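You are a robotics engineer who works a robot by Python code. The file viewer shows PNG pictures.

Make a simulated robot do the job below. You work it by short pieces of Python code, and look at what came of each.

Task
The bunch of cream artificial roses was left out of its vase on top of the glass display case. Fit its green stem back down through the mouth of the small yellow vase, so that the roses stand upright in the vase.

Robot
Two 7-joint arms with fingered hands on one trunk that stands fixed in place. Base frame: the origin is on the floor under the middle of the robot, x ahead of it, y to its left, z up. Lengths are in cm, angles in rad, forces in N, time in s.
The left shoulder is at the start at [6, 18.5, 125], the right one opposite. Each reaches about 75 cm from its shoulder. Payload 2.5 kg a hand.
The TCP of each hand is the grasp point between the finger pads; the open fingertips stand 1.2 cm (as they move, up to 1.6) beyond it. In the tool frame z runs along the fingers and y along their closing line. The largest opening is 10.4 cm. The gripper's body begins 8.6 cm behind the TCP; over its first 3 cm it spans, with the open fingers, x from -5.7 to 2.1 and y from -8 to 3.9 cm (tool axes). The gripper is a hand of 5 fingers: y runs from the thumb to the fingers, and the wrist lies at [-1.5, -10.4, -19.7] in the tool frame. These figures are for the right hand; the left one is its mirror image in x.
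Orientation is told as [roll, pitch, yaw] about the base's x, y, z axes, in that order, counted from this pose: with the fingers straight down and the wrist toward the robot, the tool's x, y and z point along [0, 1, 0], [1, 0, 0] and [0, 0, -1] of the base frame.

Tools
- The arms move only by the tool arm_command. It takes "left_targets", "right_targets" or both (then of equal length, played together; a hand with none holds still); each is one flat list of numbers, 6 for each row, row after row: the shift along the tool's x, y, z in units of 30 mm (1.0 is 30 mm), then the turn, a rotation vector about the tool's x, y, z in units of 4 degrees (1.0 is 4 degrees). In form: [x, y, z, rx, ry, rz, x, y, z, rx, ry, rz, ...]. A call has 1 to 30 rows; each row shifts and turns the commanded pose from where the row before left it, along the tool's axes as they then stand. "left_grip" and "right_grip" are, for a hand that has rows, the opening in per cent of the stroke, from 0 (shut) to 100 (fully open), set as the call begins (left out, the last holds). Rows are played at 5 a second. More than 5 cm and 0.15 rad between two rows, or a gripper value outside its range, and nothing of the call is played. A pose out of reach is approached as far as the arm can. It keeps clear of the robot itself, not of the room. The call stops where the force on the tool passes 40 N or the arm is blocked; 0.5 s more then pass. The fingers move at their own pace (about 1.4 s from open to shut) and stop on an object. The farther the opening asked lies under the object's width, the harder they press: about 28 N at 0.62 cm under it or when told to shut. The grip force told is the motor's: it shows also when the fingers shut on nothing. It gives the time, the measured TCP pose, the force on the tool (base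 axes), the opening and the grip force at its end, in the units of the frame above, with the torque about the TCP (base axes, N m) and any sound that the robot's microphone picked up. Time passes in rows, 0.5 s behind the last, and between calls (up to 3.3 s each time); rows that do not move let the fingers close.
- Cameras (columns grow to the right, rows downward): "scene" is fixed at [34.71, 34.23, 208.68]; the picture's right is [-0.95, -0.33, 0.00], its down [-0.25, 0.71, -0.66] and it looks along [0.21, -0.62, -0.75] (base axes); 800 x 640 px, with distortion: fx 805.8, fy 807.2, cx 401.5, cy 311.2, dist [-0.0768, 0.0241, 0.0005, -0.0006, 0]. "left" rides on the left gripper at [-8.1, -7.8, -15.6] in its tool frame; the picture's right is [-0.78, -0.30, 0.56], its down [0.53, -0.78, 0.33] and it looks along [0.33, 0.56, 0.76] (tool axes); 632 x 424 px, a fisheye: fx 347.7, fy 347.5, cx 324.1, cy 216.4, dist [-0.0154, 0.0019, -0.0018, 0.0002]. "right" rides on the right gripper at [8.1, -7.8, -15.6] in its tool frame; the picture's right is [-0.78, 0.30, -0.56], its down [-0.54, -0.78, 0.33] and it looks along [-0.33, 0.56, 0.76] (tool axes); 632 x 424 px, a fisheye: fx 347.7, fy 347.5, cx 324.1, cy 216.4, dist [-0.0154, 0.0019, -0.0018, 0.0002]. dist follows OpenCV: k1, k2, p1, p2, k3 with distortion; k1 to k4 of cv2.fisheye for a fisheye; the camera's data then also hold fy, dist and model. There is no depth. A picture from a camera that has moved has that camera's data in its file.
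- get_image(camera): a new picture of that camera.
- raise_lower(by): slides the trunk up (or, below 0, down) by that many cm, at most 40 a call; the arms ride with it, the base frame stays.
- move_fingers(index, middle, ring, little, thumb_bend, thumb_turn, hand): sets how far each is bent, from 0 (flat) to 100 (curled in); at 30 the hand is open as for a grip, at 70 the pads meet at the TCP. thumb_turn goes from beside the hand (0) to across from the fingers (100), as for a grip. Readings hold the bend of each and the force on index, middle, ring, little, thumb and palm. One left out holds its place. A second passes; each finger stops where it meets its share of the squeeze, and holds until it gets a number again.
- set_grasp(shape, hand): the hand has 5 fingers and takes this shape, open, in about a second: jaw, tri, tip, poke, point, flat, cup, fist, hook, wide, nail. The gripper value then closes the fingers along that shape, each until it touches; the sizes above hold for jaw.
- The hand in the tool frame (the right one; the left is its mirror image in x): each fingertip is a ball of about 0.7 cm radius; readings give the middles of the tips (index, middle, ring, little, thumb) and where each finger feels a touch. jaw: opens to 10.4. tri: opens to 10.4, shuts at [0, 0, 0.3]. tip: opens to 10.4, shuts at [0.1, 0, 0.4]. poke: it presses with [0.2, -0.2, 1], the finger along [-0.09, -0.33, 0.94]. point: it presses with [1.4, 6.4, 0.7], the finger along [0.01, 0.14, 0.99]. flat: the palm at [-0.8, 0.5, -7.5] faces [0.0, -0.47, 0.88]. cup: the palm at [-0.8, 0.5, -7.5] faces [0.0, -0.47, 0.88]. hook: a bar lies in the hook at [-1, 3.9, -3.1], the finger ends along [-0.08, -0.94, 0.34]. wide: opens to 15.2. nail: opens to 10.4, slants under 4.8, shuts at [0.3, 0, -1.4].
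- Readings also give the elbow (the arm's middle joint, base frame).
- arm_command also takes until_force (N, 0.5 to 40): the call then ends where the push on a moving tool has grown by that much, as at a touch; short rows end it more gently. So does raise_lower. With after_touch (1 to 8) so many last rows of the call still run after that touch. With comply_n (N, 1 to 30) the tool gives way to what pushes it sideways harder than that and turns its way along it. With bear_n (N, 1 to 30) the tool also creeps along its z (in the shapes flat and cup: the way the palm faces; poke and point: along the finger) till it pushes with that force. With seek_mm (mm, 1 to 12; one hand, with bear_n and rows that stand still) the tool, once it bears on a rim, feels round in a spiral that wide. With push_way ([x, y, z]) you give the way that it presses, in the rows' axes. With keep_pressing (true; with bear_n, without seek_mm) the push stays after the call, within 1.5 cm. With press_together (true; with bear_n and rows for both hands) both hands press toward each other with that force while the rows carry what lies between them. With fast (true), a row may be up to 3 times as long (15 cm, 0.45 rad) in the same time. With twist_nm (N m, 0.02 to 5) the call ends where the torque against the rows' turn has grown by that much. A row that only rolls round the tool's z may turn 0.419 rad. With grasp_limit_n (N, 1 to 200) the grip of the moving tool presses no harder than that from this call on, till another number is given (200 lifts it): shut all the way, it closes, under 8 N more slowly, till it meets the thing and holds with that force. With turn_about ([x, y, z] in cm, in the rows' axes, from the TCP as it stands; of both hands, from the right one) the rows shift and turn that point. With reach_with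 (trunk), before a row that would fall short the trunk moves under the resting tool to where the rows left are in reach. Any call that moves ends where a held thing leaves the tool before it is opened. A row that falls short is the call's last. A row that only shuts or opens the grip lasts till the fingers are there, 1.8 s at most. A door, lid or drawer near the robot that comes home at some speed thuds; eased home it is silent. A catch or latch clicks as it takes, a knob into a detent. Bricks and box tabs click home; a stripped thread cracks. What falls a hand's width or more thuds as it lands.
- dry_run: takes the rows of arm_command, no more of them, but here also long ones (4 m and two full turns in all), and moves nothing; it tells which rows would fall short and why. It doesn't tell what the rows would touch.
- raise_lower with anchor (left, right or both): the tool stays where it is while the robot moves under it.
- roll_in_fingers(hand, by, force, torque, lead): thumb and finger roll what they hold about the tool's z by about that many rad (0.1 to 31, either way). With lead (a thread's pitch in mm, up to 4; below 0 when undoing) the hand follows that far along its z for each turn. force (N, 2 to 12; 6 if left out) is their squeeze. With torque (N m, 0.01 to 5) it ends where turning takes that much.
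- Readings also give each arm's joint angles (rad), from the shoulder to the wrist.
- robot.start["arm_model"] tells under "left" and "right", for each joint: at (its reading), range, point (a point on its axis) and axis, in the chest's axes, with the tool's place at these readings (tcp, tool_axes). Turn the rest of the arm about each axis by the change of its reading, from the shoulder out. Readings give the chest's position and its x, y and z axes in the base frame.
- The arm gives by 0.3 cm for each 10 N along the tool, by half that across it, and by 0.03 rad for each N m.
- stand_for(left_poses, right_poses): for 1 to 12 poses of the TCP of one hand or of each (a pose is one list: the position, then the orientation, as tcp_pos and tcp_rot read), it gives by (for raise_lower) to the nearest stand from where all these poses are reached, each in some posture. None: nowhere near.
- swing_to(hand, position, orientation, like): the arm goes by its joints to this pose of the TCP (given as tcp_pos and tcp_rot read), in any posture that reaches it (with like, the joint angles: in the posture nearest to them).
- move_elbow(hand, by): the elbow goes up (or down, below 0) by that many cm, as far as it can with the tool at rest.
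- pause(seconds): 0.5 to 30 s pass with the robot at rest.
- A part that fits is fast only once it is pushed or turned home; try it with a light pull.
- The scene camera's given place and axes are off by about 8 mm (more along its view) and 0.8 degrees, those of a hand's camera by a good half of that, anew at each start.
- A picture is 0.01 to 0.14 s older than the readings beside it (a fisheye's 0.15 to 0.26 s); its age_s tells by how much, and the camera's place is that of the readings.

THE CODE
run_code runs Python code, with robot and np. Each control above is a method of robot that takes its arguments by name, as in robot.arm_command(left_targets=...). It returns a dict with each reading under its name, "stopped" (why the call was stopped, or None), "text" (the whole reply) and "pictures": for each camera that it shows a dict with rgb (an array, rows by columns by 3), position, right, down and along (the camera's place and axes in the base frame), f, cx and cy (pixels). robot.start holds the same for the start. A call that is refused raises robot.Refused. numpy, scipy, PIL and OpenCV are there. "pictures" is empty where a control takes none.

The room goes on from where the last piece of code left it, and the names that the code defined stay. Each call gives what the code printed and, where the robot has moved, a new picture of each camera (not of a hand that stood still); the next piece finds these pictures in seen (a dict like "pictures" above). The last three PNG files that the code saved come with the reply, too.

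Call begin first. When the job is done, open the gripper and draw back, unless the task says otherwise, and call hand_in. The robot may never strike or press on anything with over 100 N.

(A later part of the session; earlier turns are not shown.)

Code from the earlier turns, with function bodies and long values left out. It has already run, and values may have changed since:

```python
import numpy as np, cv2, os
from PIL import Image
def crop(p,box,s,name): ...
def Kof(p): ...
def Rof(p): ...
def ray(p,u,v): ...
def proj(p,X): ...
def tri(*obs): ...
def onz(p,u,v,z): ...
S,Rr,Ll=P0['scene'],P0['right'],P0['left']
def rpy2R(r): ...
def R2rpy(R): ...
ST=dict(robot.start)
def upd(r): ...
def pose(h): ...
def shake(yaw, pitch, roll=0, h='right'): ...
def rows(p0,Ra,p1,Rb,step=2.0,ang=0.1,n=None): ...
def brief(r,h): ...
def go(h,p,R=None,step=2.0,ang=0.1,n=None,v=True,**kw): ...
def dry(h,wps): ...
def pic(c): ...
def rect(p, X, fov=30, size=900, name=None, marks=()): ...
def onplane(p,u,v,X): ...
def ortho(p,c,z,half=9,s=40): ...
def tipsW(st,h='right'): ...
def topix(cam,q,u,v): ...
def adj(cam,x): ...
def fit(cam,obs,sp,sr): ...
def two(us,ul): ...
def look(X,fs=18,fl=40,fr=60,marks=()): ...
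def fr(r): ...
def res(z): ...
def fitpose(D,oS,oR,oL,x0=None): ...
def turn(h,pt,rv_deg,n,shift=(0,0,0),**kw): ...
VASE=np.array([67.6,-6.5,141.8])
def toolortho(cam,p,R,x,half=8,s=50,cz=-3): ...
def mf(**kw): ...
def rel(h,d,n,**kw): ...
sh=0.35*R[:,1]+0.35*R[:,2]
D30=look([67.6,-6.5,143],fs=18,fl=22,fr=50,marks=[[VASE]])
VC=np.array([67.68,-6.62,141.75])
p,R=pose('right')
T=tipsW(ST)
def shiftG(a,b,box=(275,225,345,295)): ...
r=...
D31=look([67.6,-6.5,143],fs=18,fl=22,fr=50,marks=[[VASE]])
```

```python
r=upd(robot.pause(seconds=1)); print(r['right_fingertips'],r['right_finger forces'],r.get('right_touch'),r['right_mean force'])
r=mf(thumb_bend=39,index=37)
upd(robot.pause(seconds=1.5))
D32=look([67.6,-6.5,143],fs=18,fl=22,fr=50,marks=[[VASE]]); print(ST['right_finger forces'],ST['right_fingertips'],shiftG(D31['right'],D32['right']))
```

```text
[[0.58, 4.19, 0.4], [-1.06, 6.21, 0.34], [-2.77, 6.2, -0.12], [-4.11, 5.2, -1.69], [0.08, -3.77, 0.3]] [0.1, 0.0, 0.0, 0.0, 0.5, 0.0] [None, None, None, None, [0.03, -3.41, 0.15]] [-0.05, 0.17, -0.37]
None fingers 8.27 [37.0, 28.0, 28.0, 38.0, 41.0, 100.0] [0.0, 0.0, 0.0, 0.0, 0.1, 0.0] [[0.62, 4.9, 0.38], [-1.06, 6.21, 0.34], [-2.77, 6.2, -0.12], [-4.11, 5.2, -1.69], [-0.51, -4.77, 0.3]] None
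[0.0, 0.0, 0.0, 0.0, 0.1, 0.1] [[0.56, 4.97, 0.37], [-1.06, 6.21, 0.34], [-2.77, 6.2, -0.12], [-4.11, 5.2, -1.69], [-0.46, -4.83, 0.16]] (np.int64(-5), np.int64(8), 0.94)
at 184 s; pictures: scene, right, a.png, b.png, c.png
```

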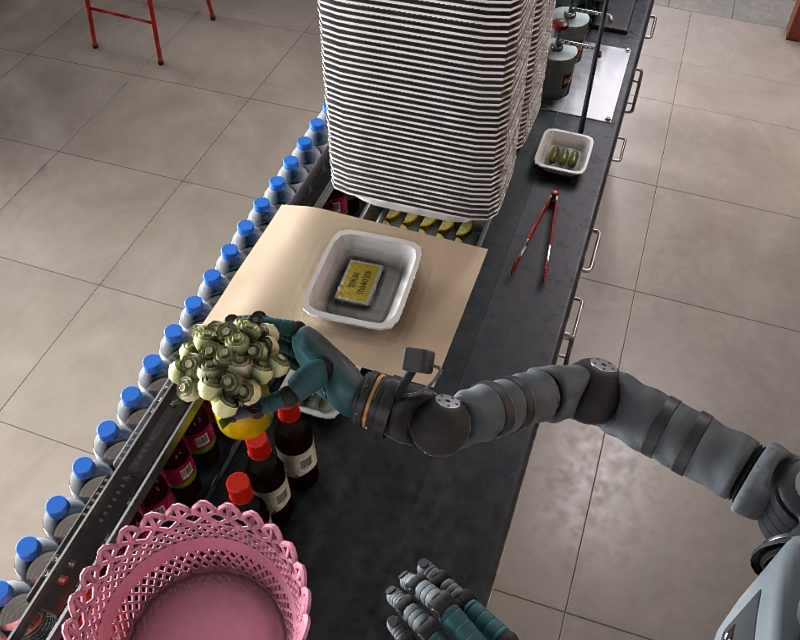

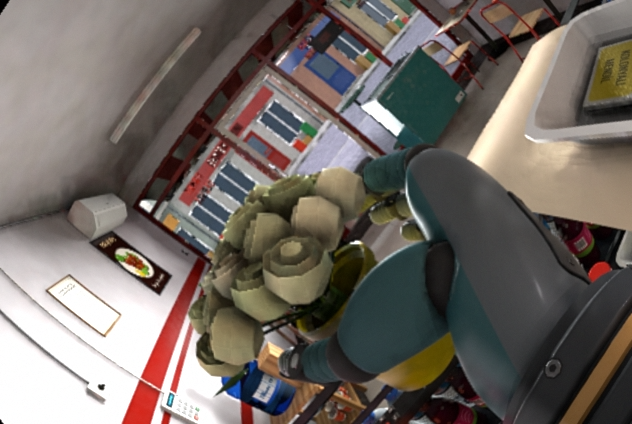

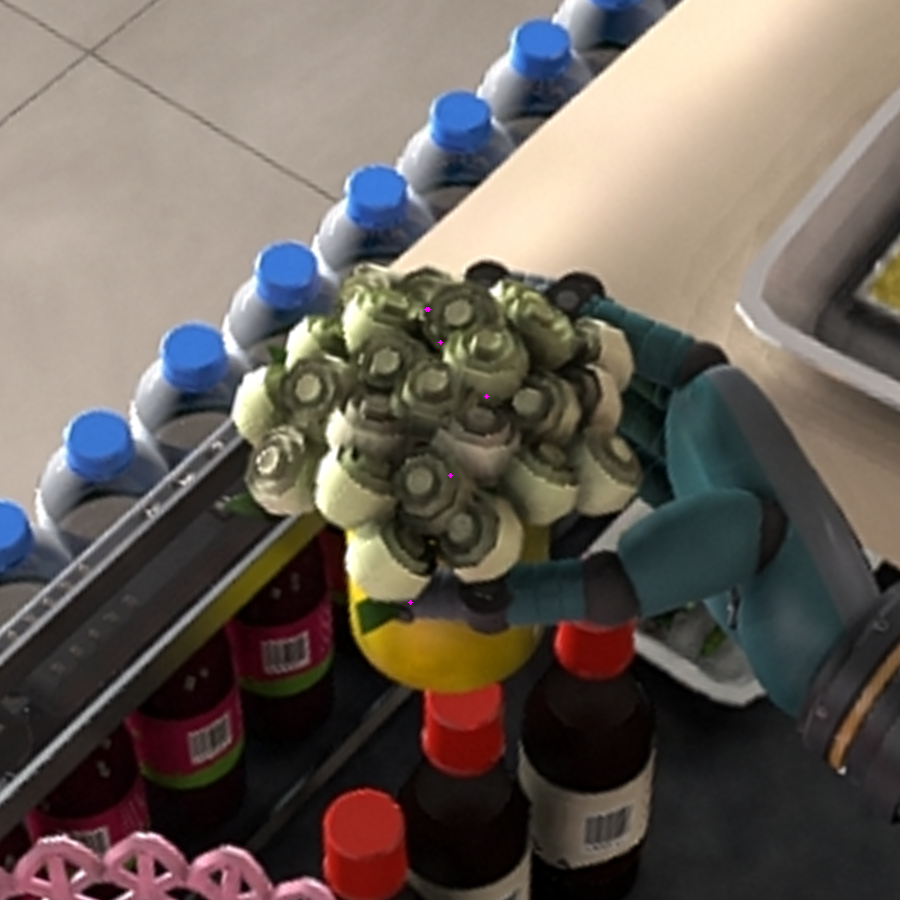

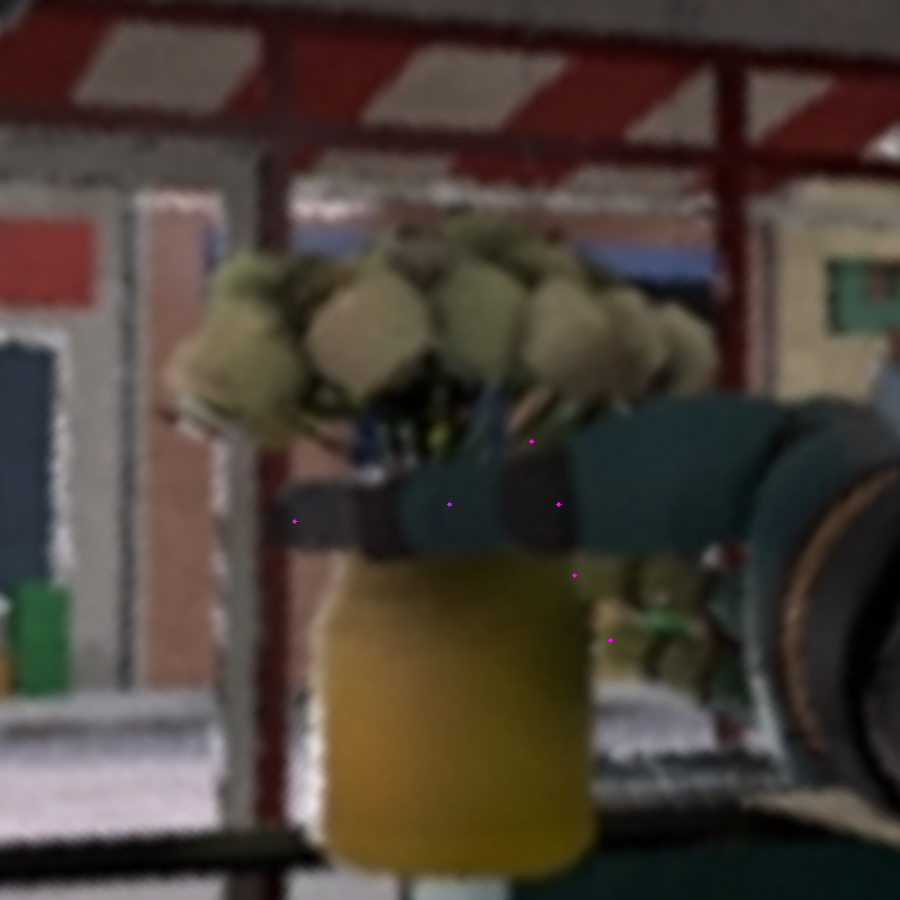

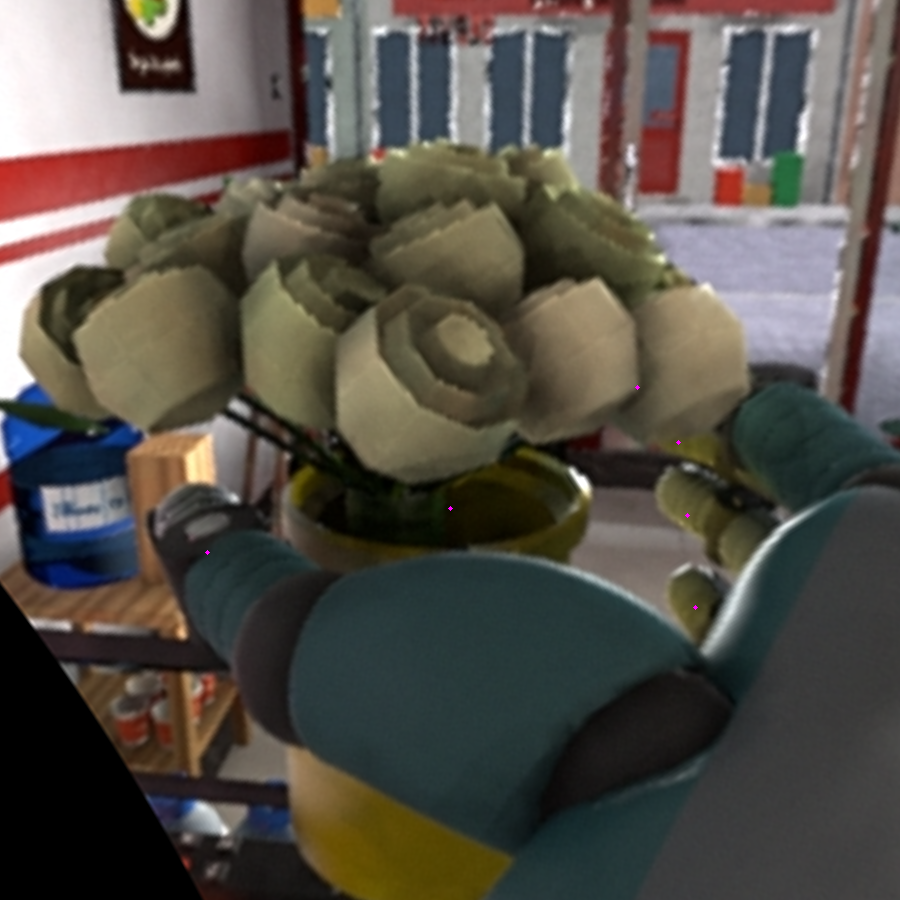

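```python
p,R=pose('right')
r=turn('right',p,4*R[:,2],6,shift=[0,0,-0.5],until_force=2); print(r['stopped'],r['right_tcp_pos'],r['right_tcp_rot'],r['right_finger forces'])
r=mf(thumb_bend=32,index=28)
upd(robot.pause(seconds=1.0))
D33=look([67.6,-6.5,143],fs=18,fl=22,fr=50,marks=[[VASE]]); print(ST['right_finger forces'],tipsW(ST).round(2))
```

```text
None [68.47, -6.2, 142.04] [1.622, -0.013, -0.95] [0.0, 0.1, 0.0, 0.1, 0.0, 0.0]
None fingers 9.16 [35.0, 28.0, 28.0, 38.0, 33.0, 100.0] [0.0, 0.0, 0.0, 0.0, 0.0, 0.1] [[0.58, 5.34, 0.35], [-1.06, 6.21, 0.34], [-2.77, 6.2, -0.12], [-4.11, 5.2, -1.69], [-0.56, -5.29, 0.29]] None
[0.0, 0.0, 0.0, 0.1, 0.0, 0.0] [[ 71.82 -10.31 142.73]
 [ 72.41 -11.04 141.09]
 [ 72.11 -11.27 139.36]
 [ 70.32 -11.34 137.93]
 [ 65.42  -1.53 141.33]]
at 188 s; pictures: scene, right, a.png, b.png, c.png
```

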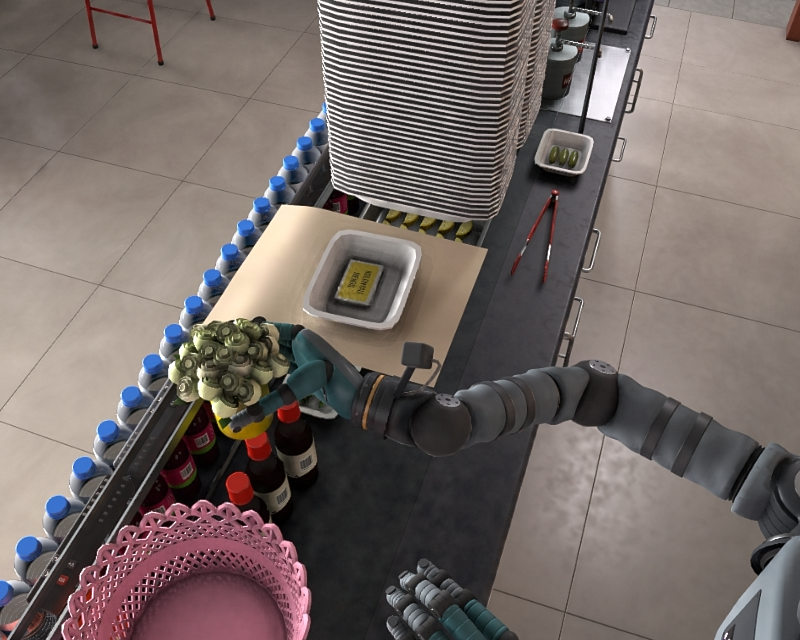

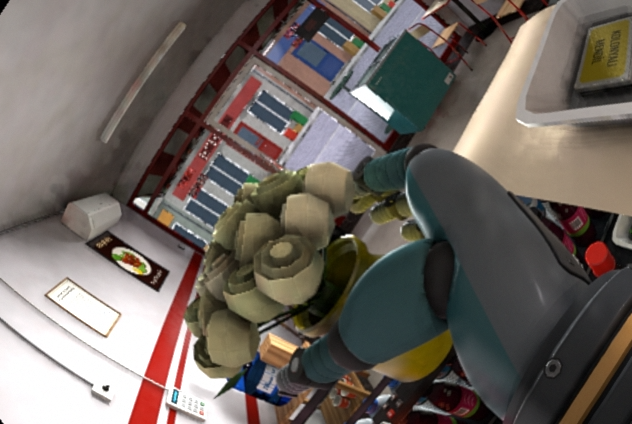

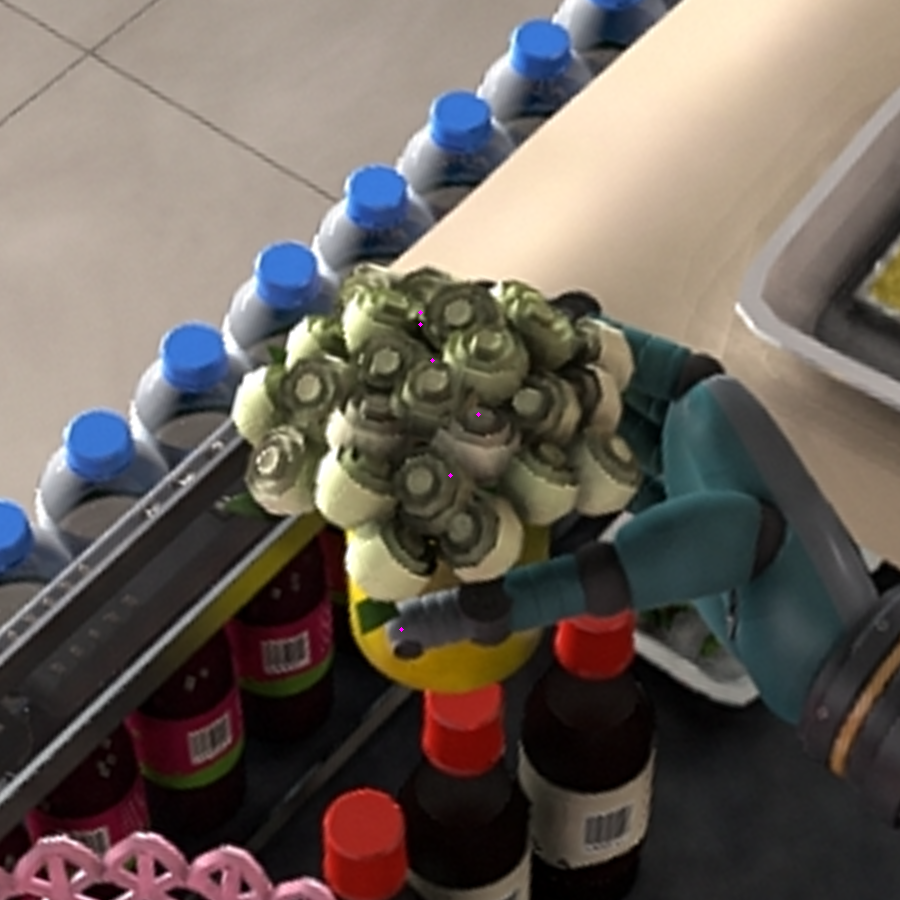

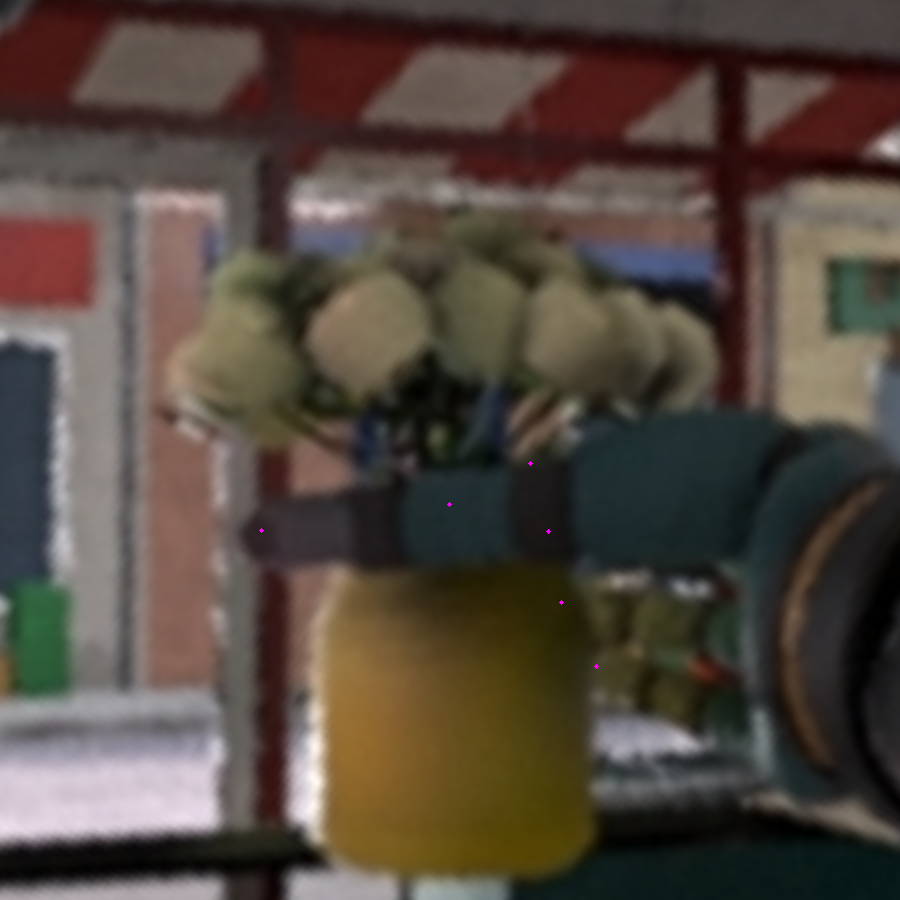

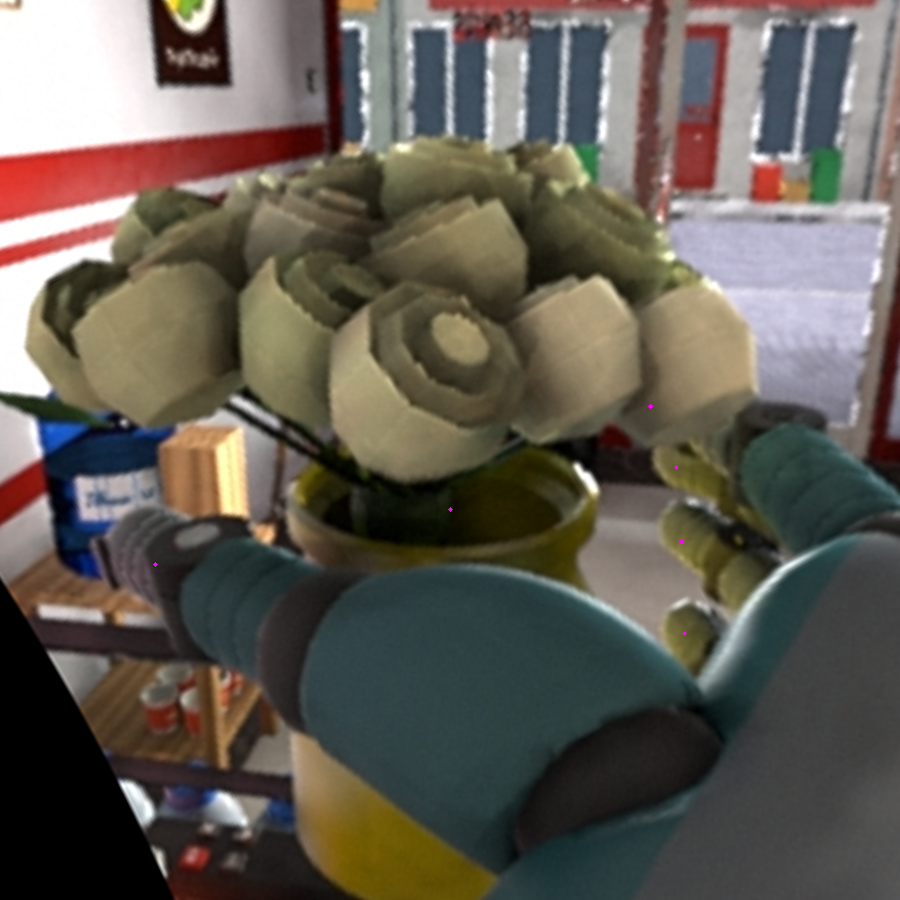

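```python
p,R=pose('right'); b=-R[:,2].copy(); b[2]=0; b/=np.linalg.norm(b)
r=rel('right',4*b+0.3*R[:,1],12,until_force=2); print(r['stopped'],r['right_tcp_pos'],r['right_finger forces'])
if not r['stopped']:
    r=rel('right',6*b,10,until_force=2); print(r['stopped'],r['right_tcp_pos'],r['right_elbow'])
if not r['stopped']:
    r=go('right',[50,-17,147],None,step=1.0,v=False); print(r['stopped'],r['right_tcp_pos'])
    r=go('right',[42,-20,150],None,step=1.0,v=False); print(r['stopped'],r['right_tcp_pos'],r['right_elbow'])
    r=upd(robot.set_grasp(shape='jaw',hand='right')); print(r['right_gripper_width'])
upd(robot.pause(seconds=4))
D34=look([67.6,-6.5,141],fs=18,fl=24,fr=30)
```

```text
None [65.38, -8.89, 141.91] [0.0, 0.0, 0.0, 0.0, 0.0, 0.0]
None [60.53, -12.37, 141.95] [27.36, -34.75, 127.04]
None [50.05, -17.08, 146.98]
None [41.78, -19.81, 149.96] [17.63, -42.77, 131.42]
10.03
at 205 s; pictures: scene, right, a.png, b.png, c.png
```

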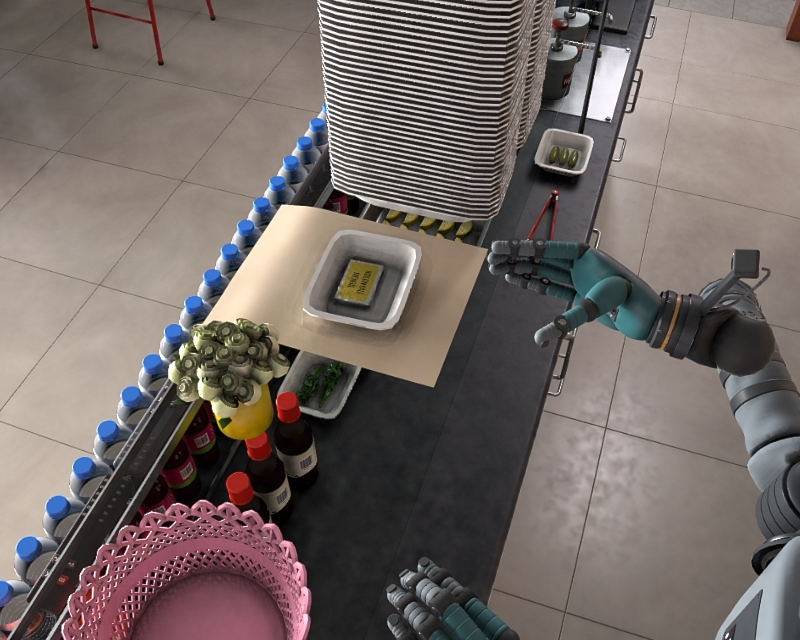

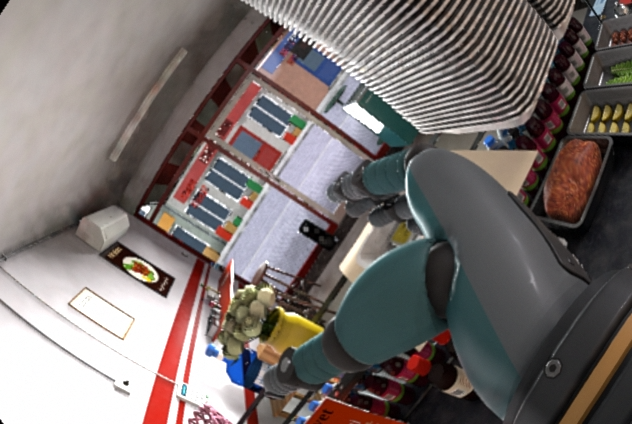

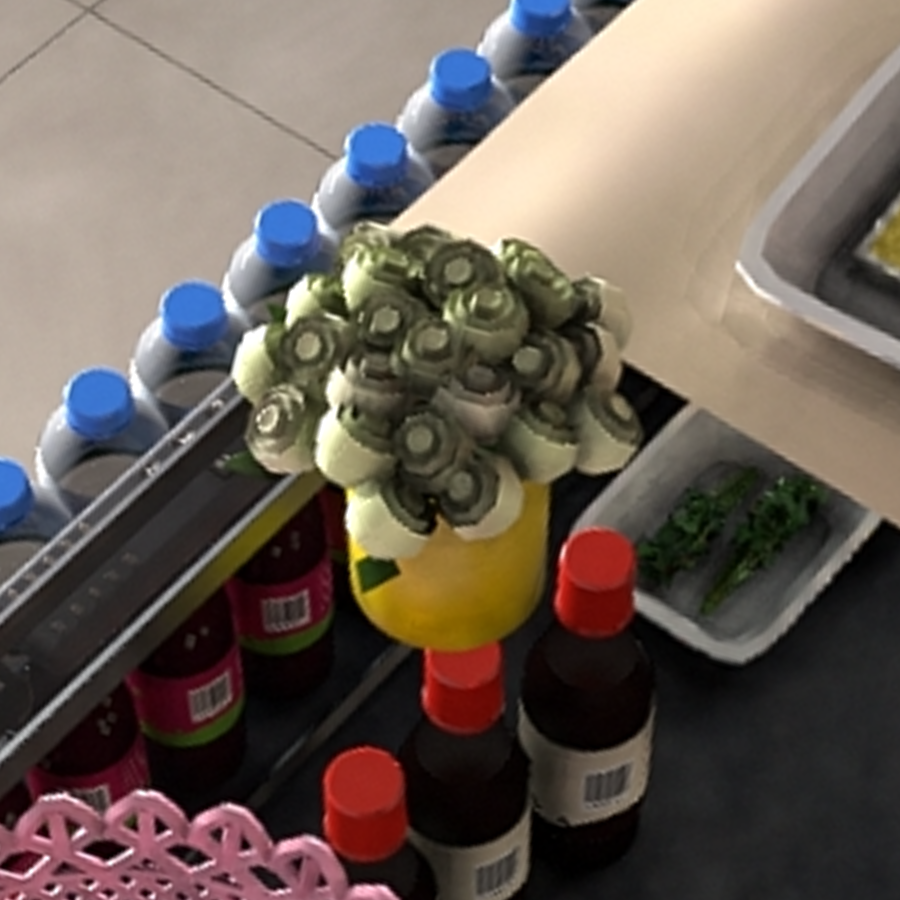

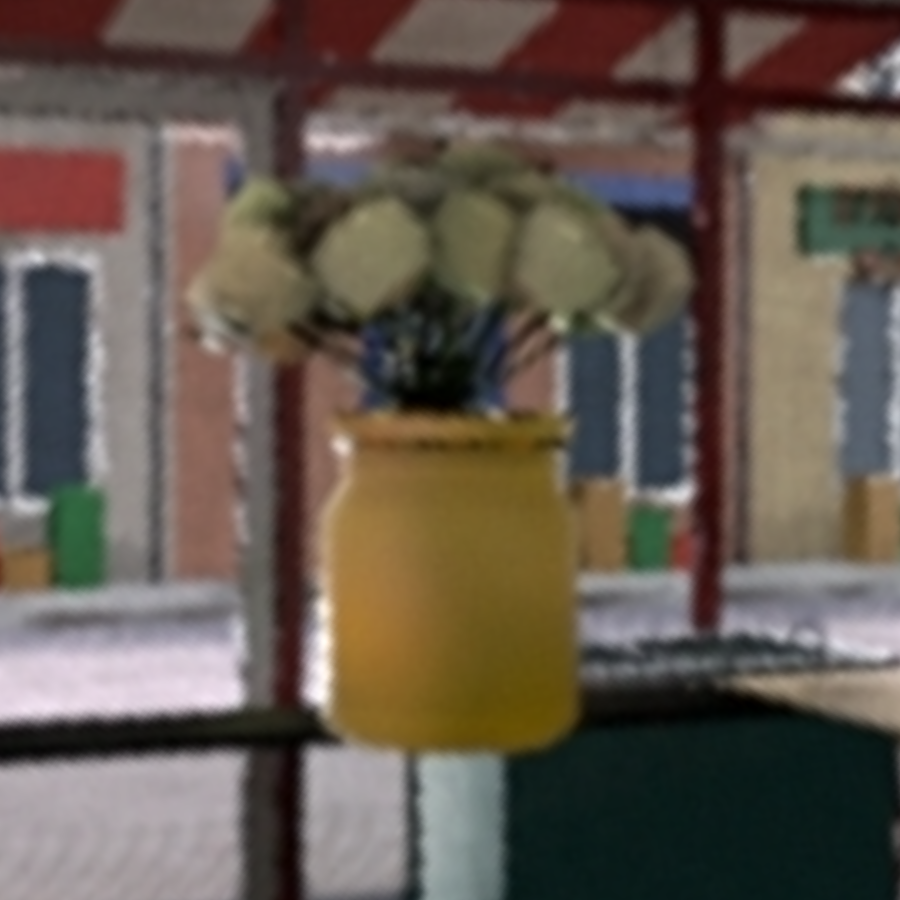

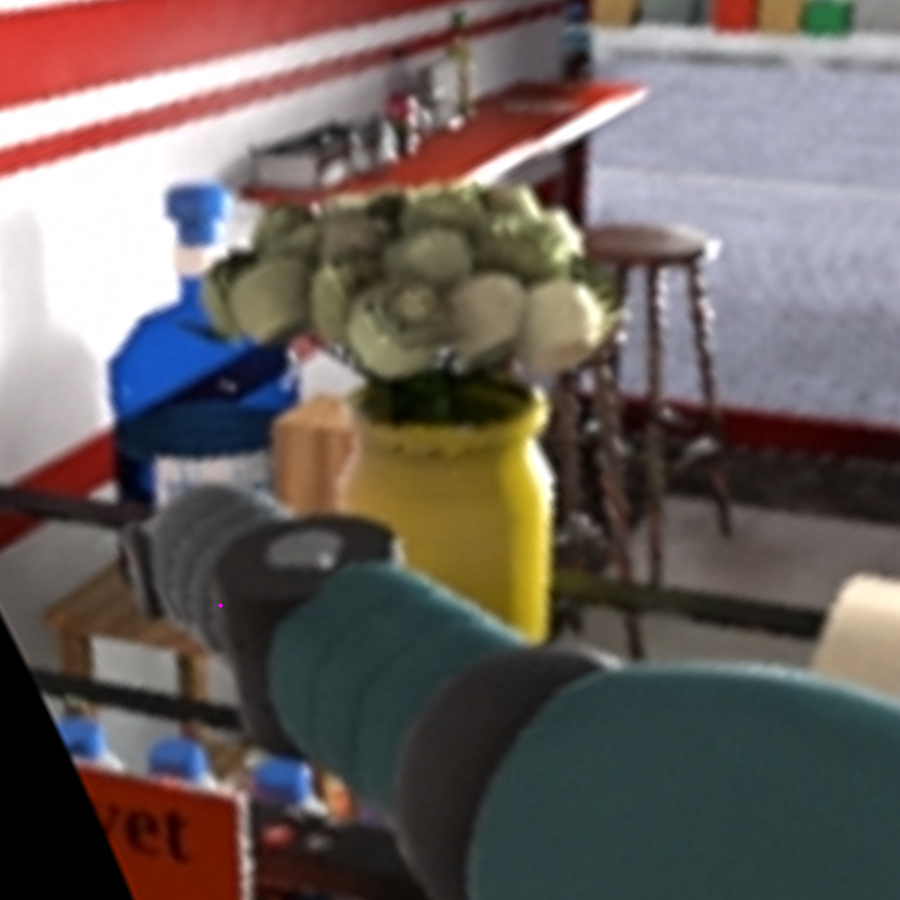

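```python
fb,Rb=fitpose(D34,{'b1':(268,417),'b2':(308,345),'b3':(386,319),'b4':(432,340),'b5':(490,302),'b6':(457,270),'b7':(525,359),'b8':(483,377),'b9':(420,440)},{'G':(418,300)},{'top':(434,408)},x0=np.array([67.7,-6.6,134.5,0,0,0.1]))
upd(robot.pause(seconds=5)); E=pic('scene')
d=np.abs(cv2.GaussianBlur(E['rgb'],(5,5),0).astype(int)-cv2.GaussianBlur(S['rgb'],(5,5),0)).max(2)
Image.fromarray(np.hstack([E['rgb'],np.repeat(np.clip(d*4,0,255).astype(np.uint8)[...,None],3,2)])).save('a.png')
d2=np.abs(cv2.GaussianBlur(E['rgb'],(5,5),0).astype(int)-cv2.GaussianBlur(D34['scene']['rgb'],(5,5),0)).max(2)[310:445,160:295]; print(d2.mean(),d2.max())
```

```text
foot [ 67.43  -6.33 134.76] rotvec [-3.4 -1.2 12.4] axis [-0.026  0.056  0.998] tilt 3.6 res 0.49
0.7232921810699589 2
at 210 s; pictures: scene, a.png
```

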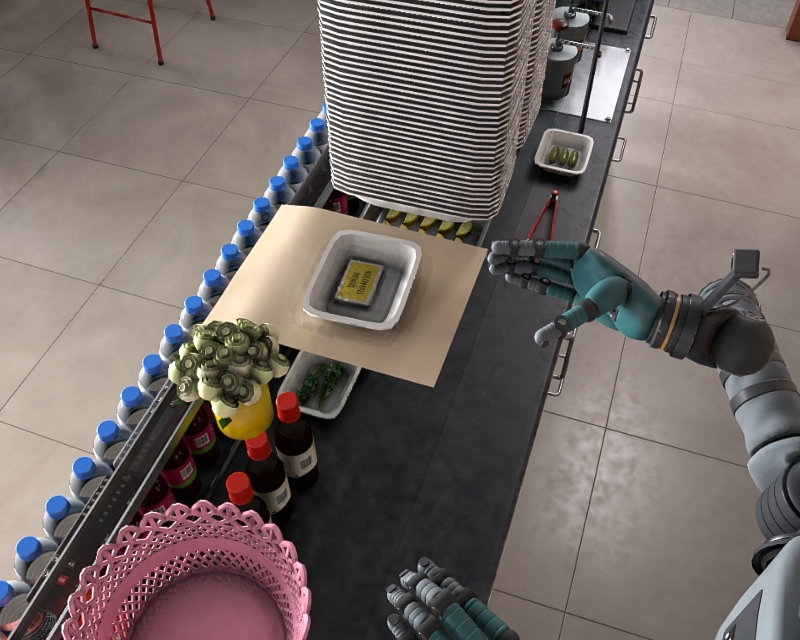

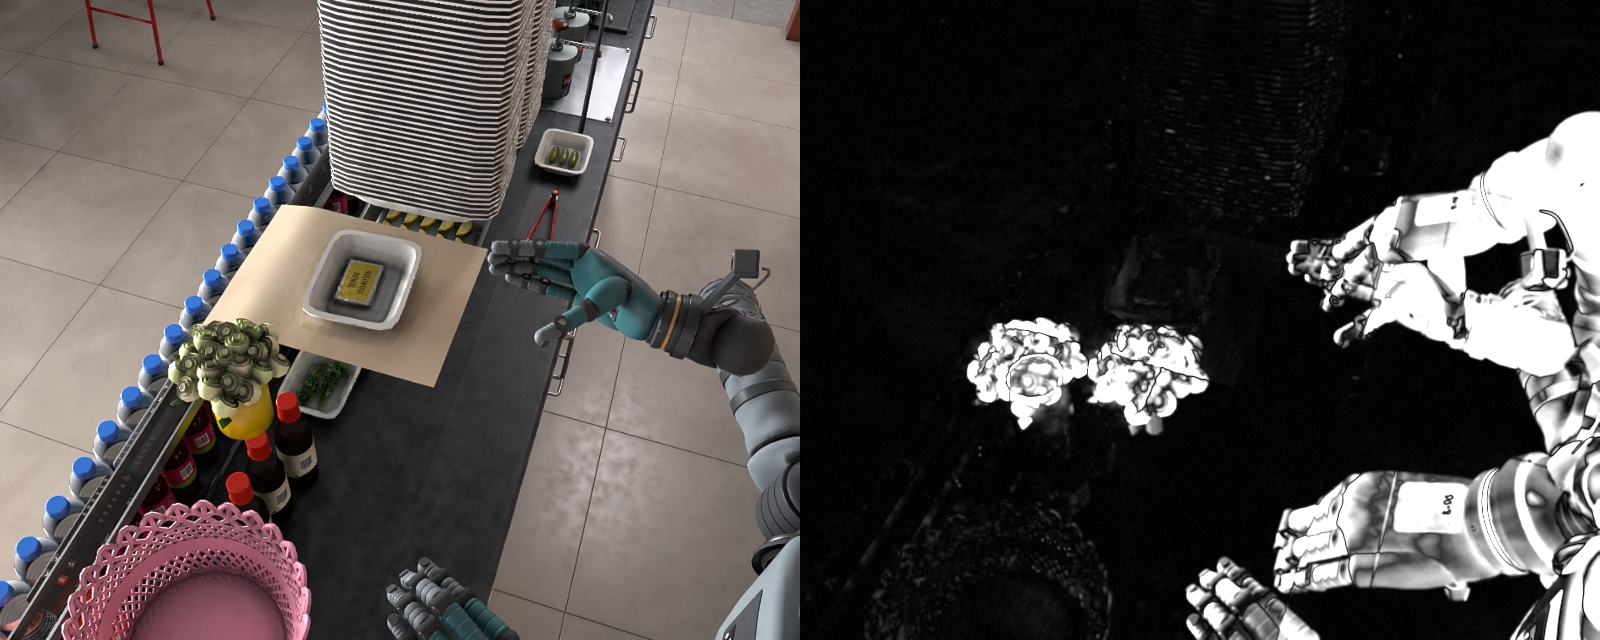

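Request:
hand_in()

```text
Handed in.
```

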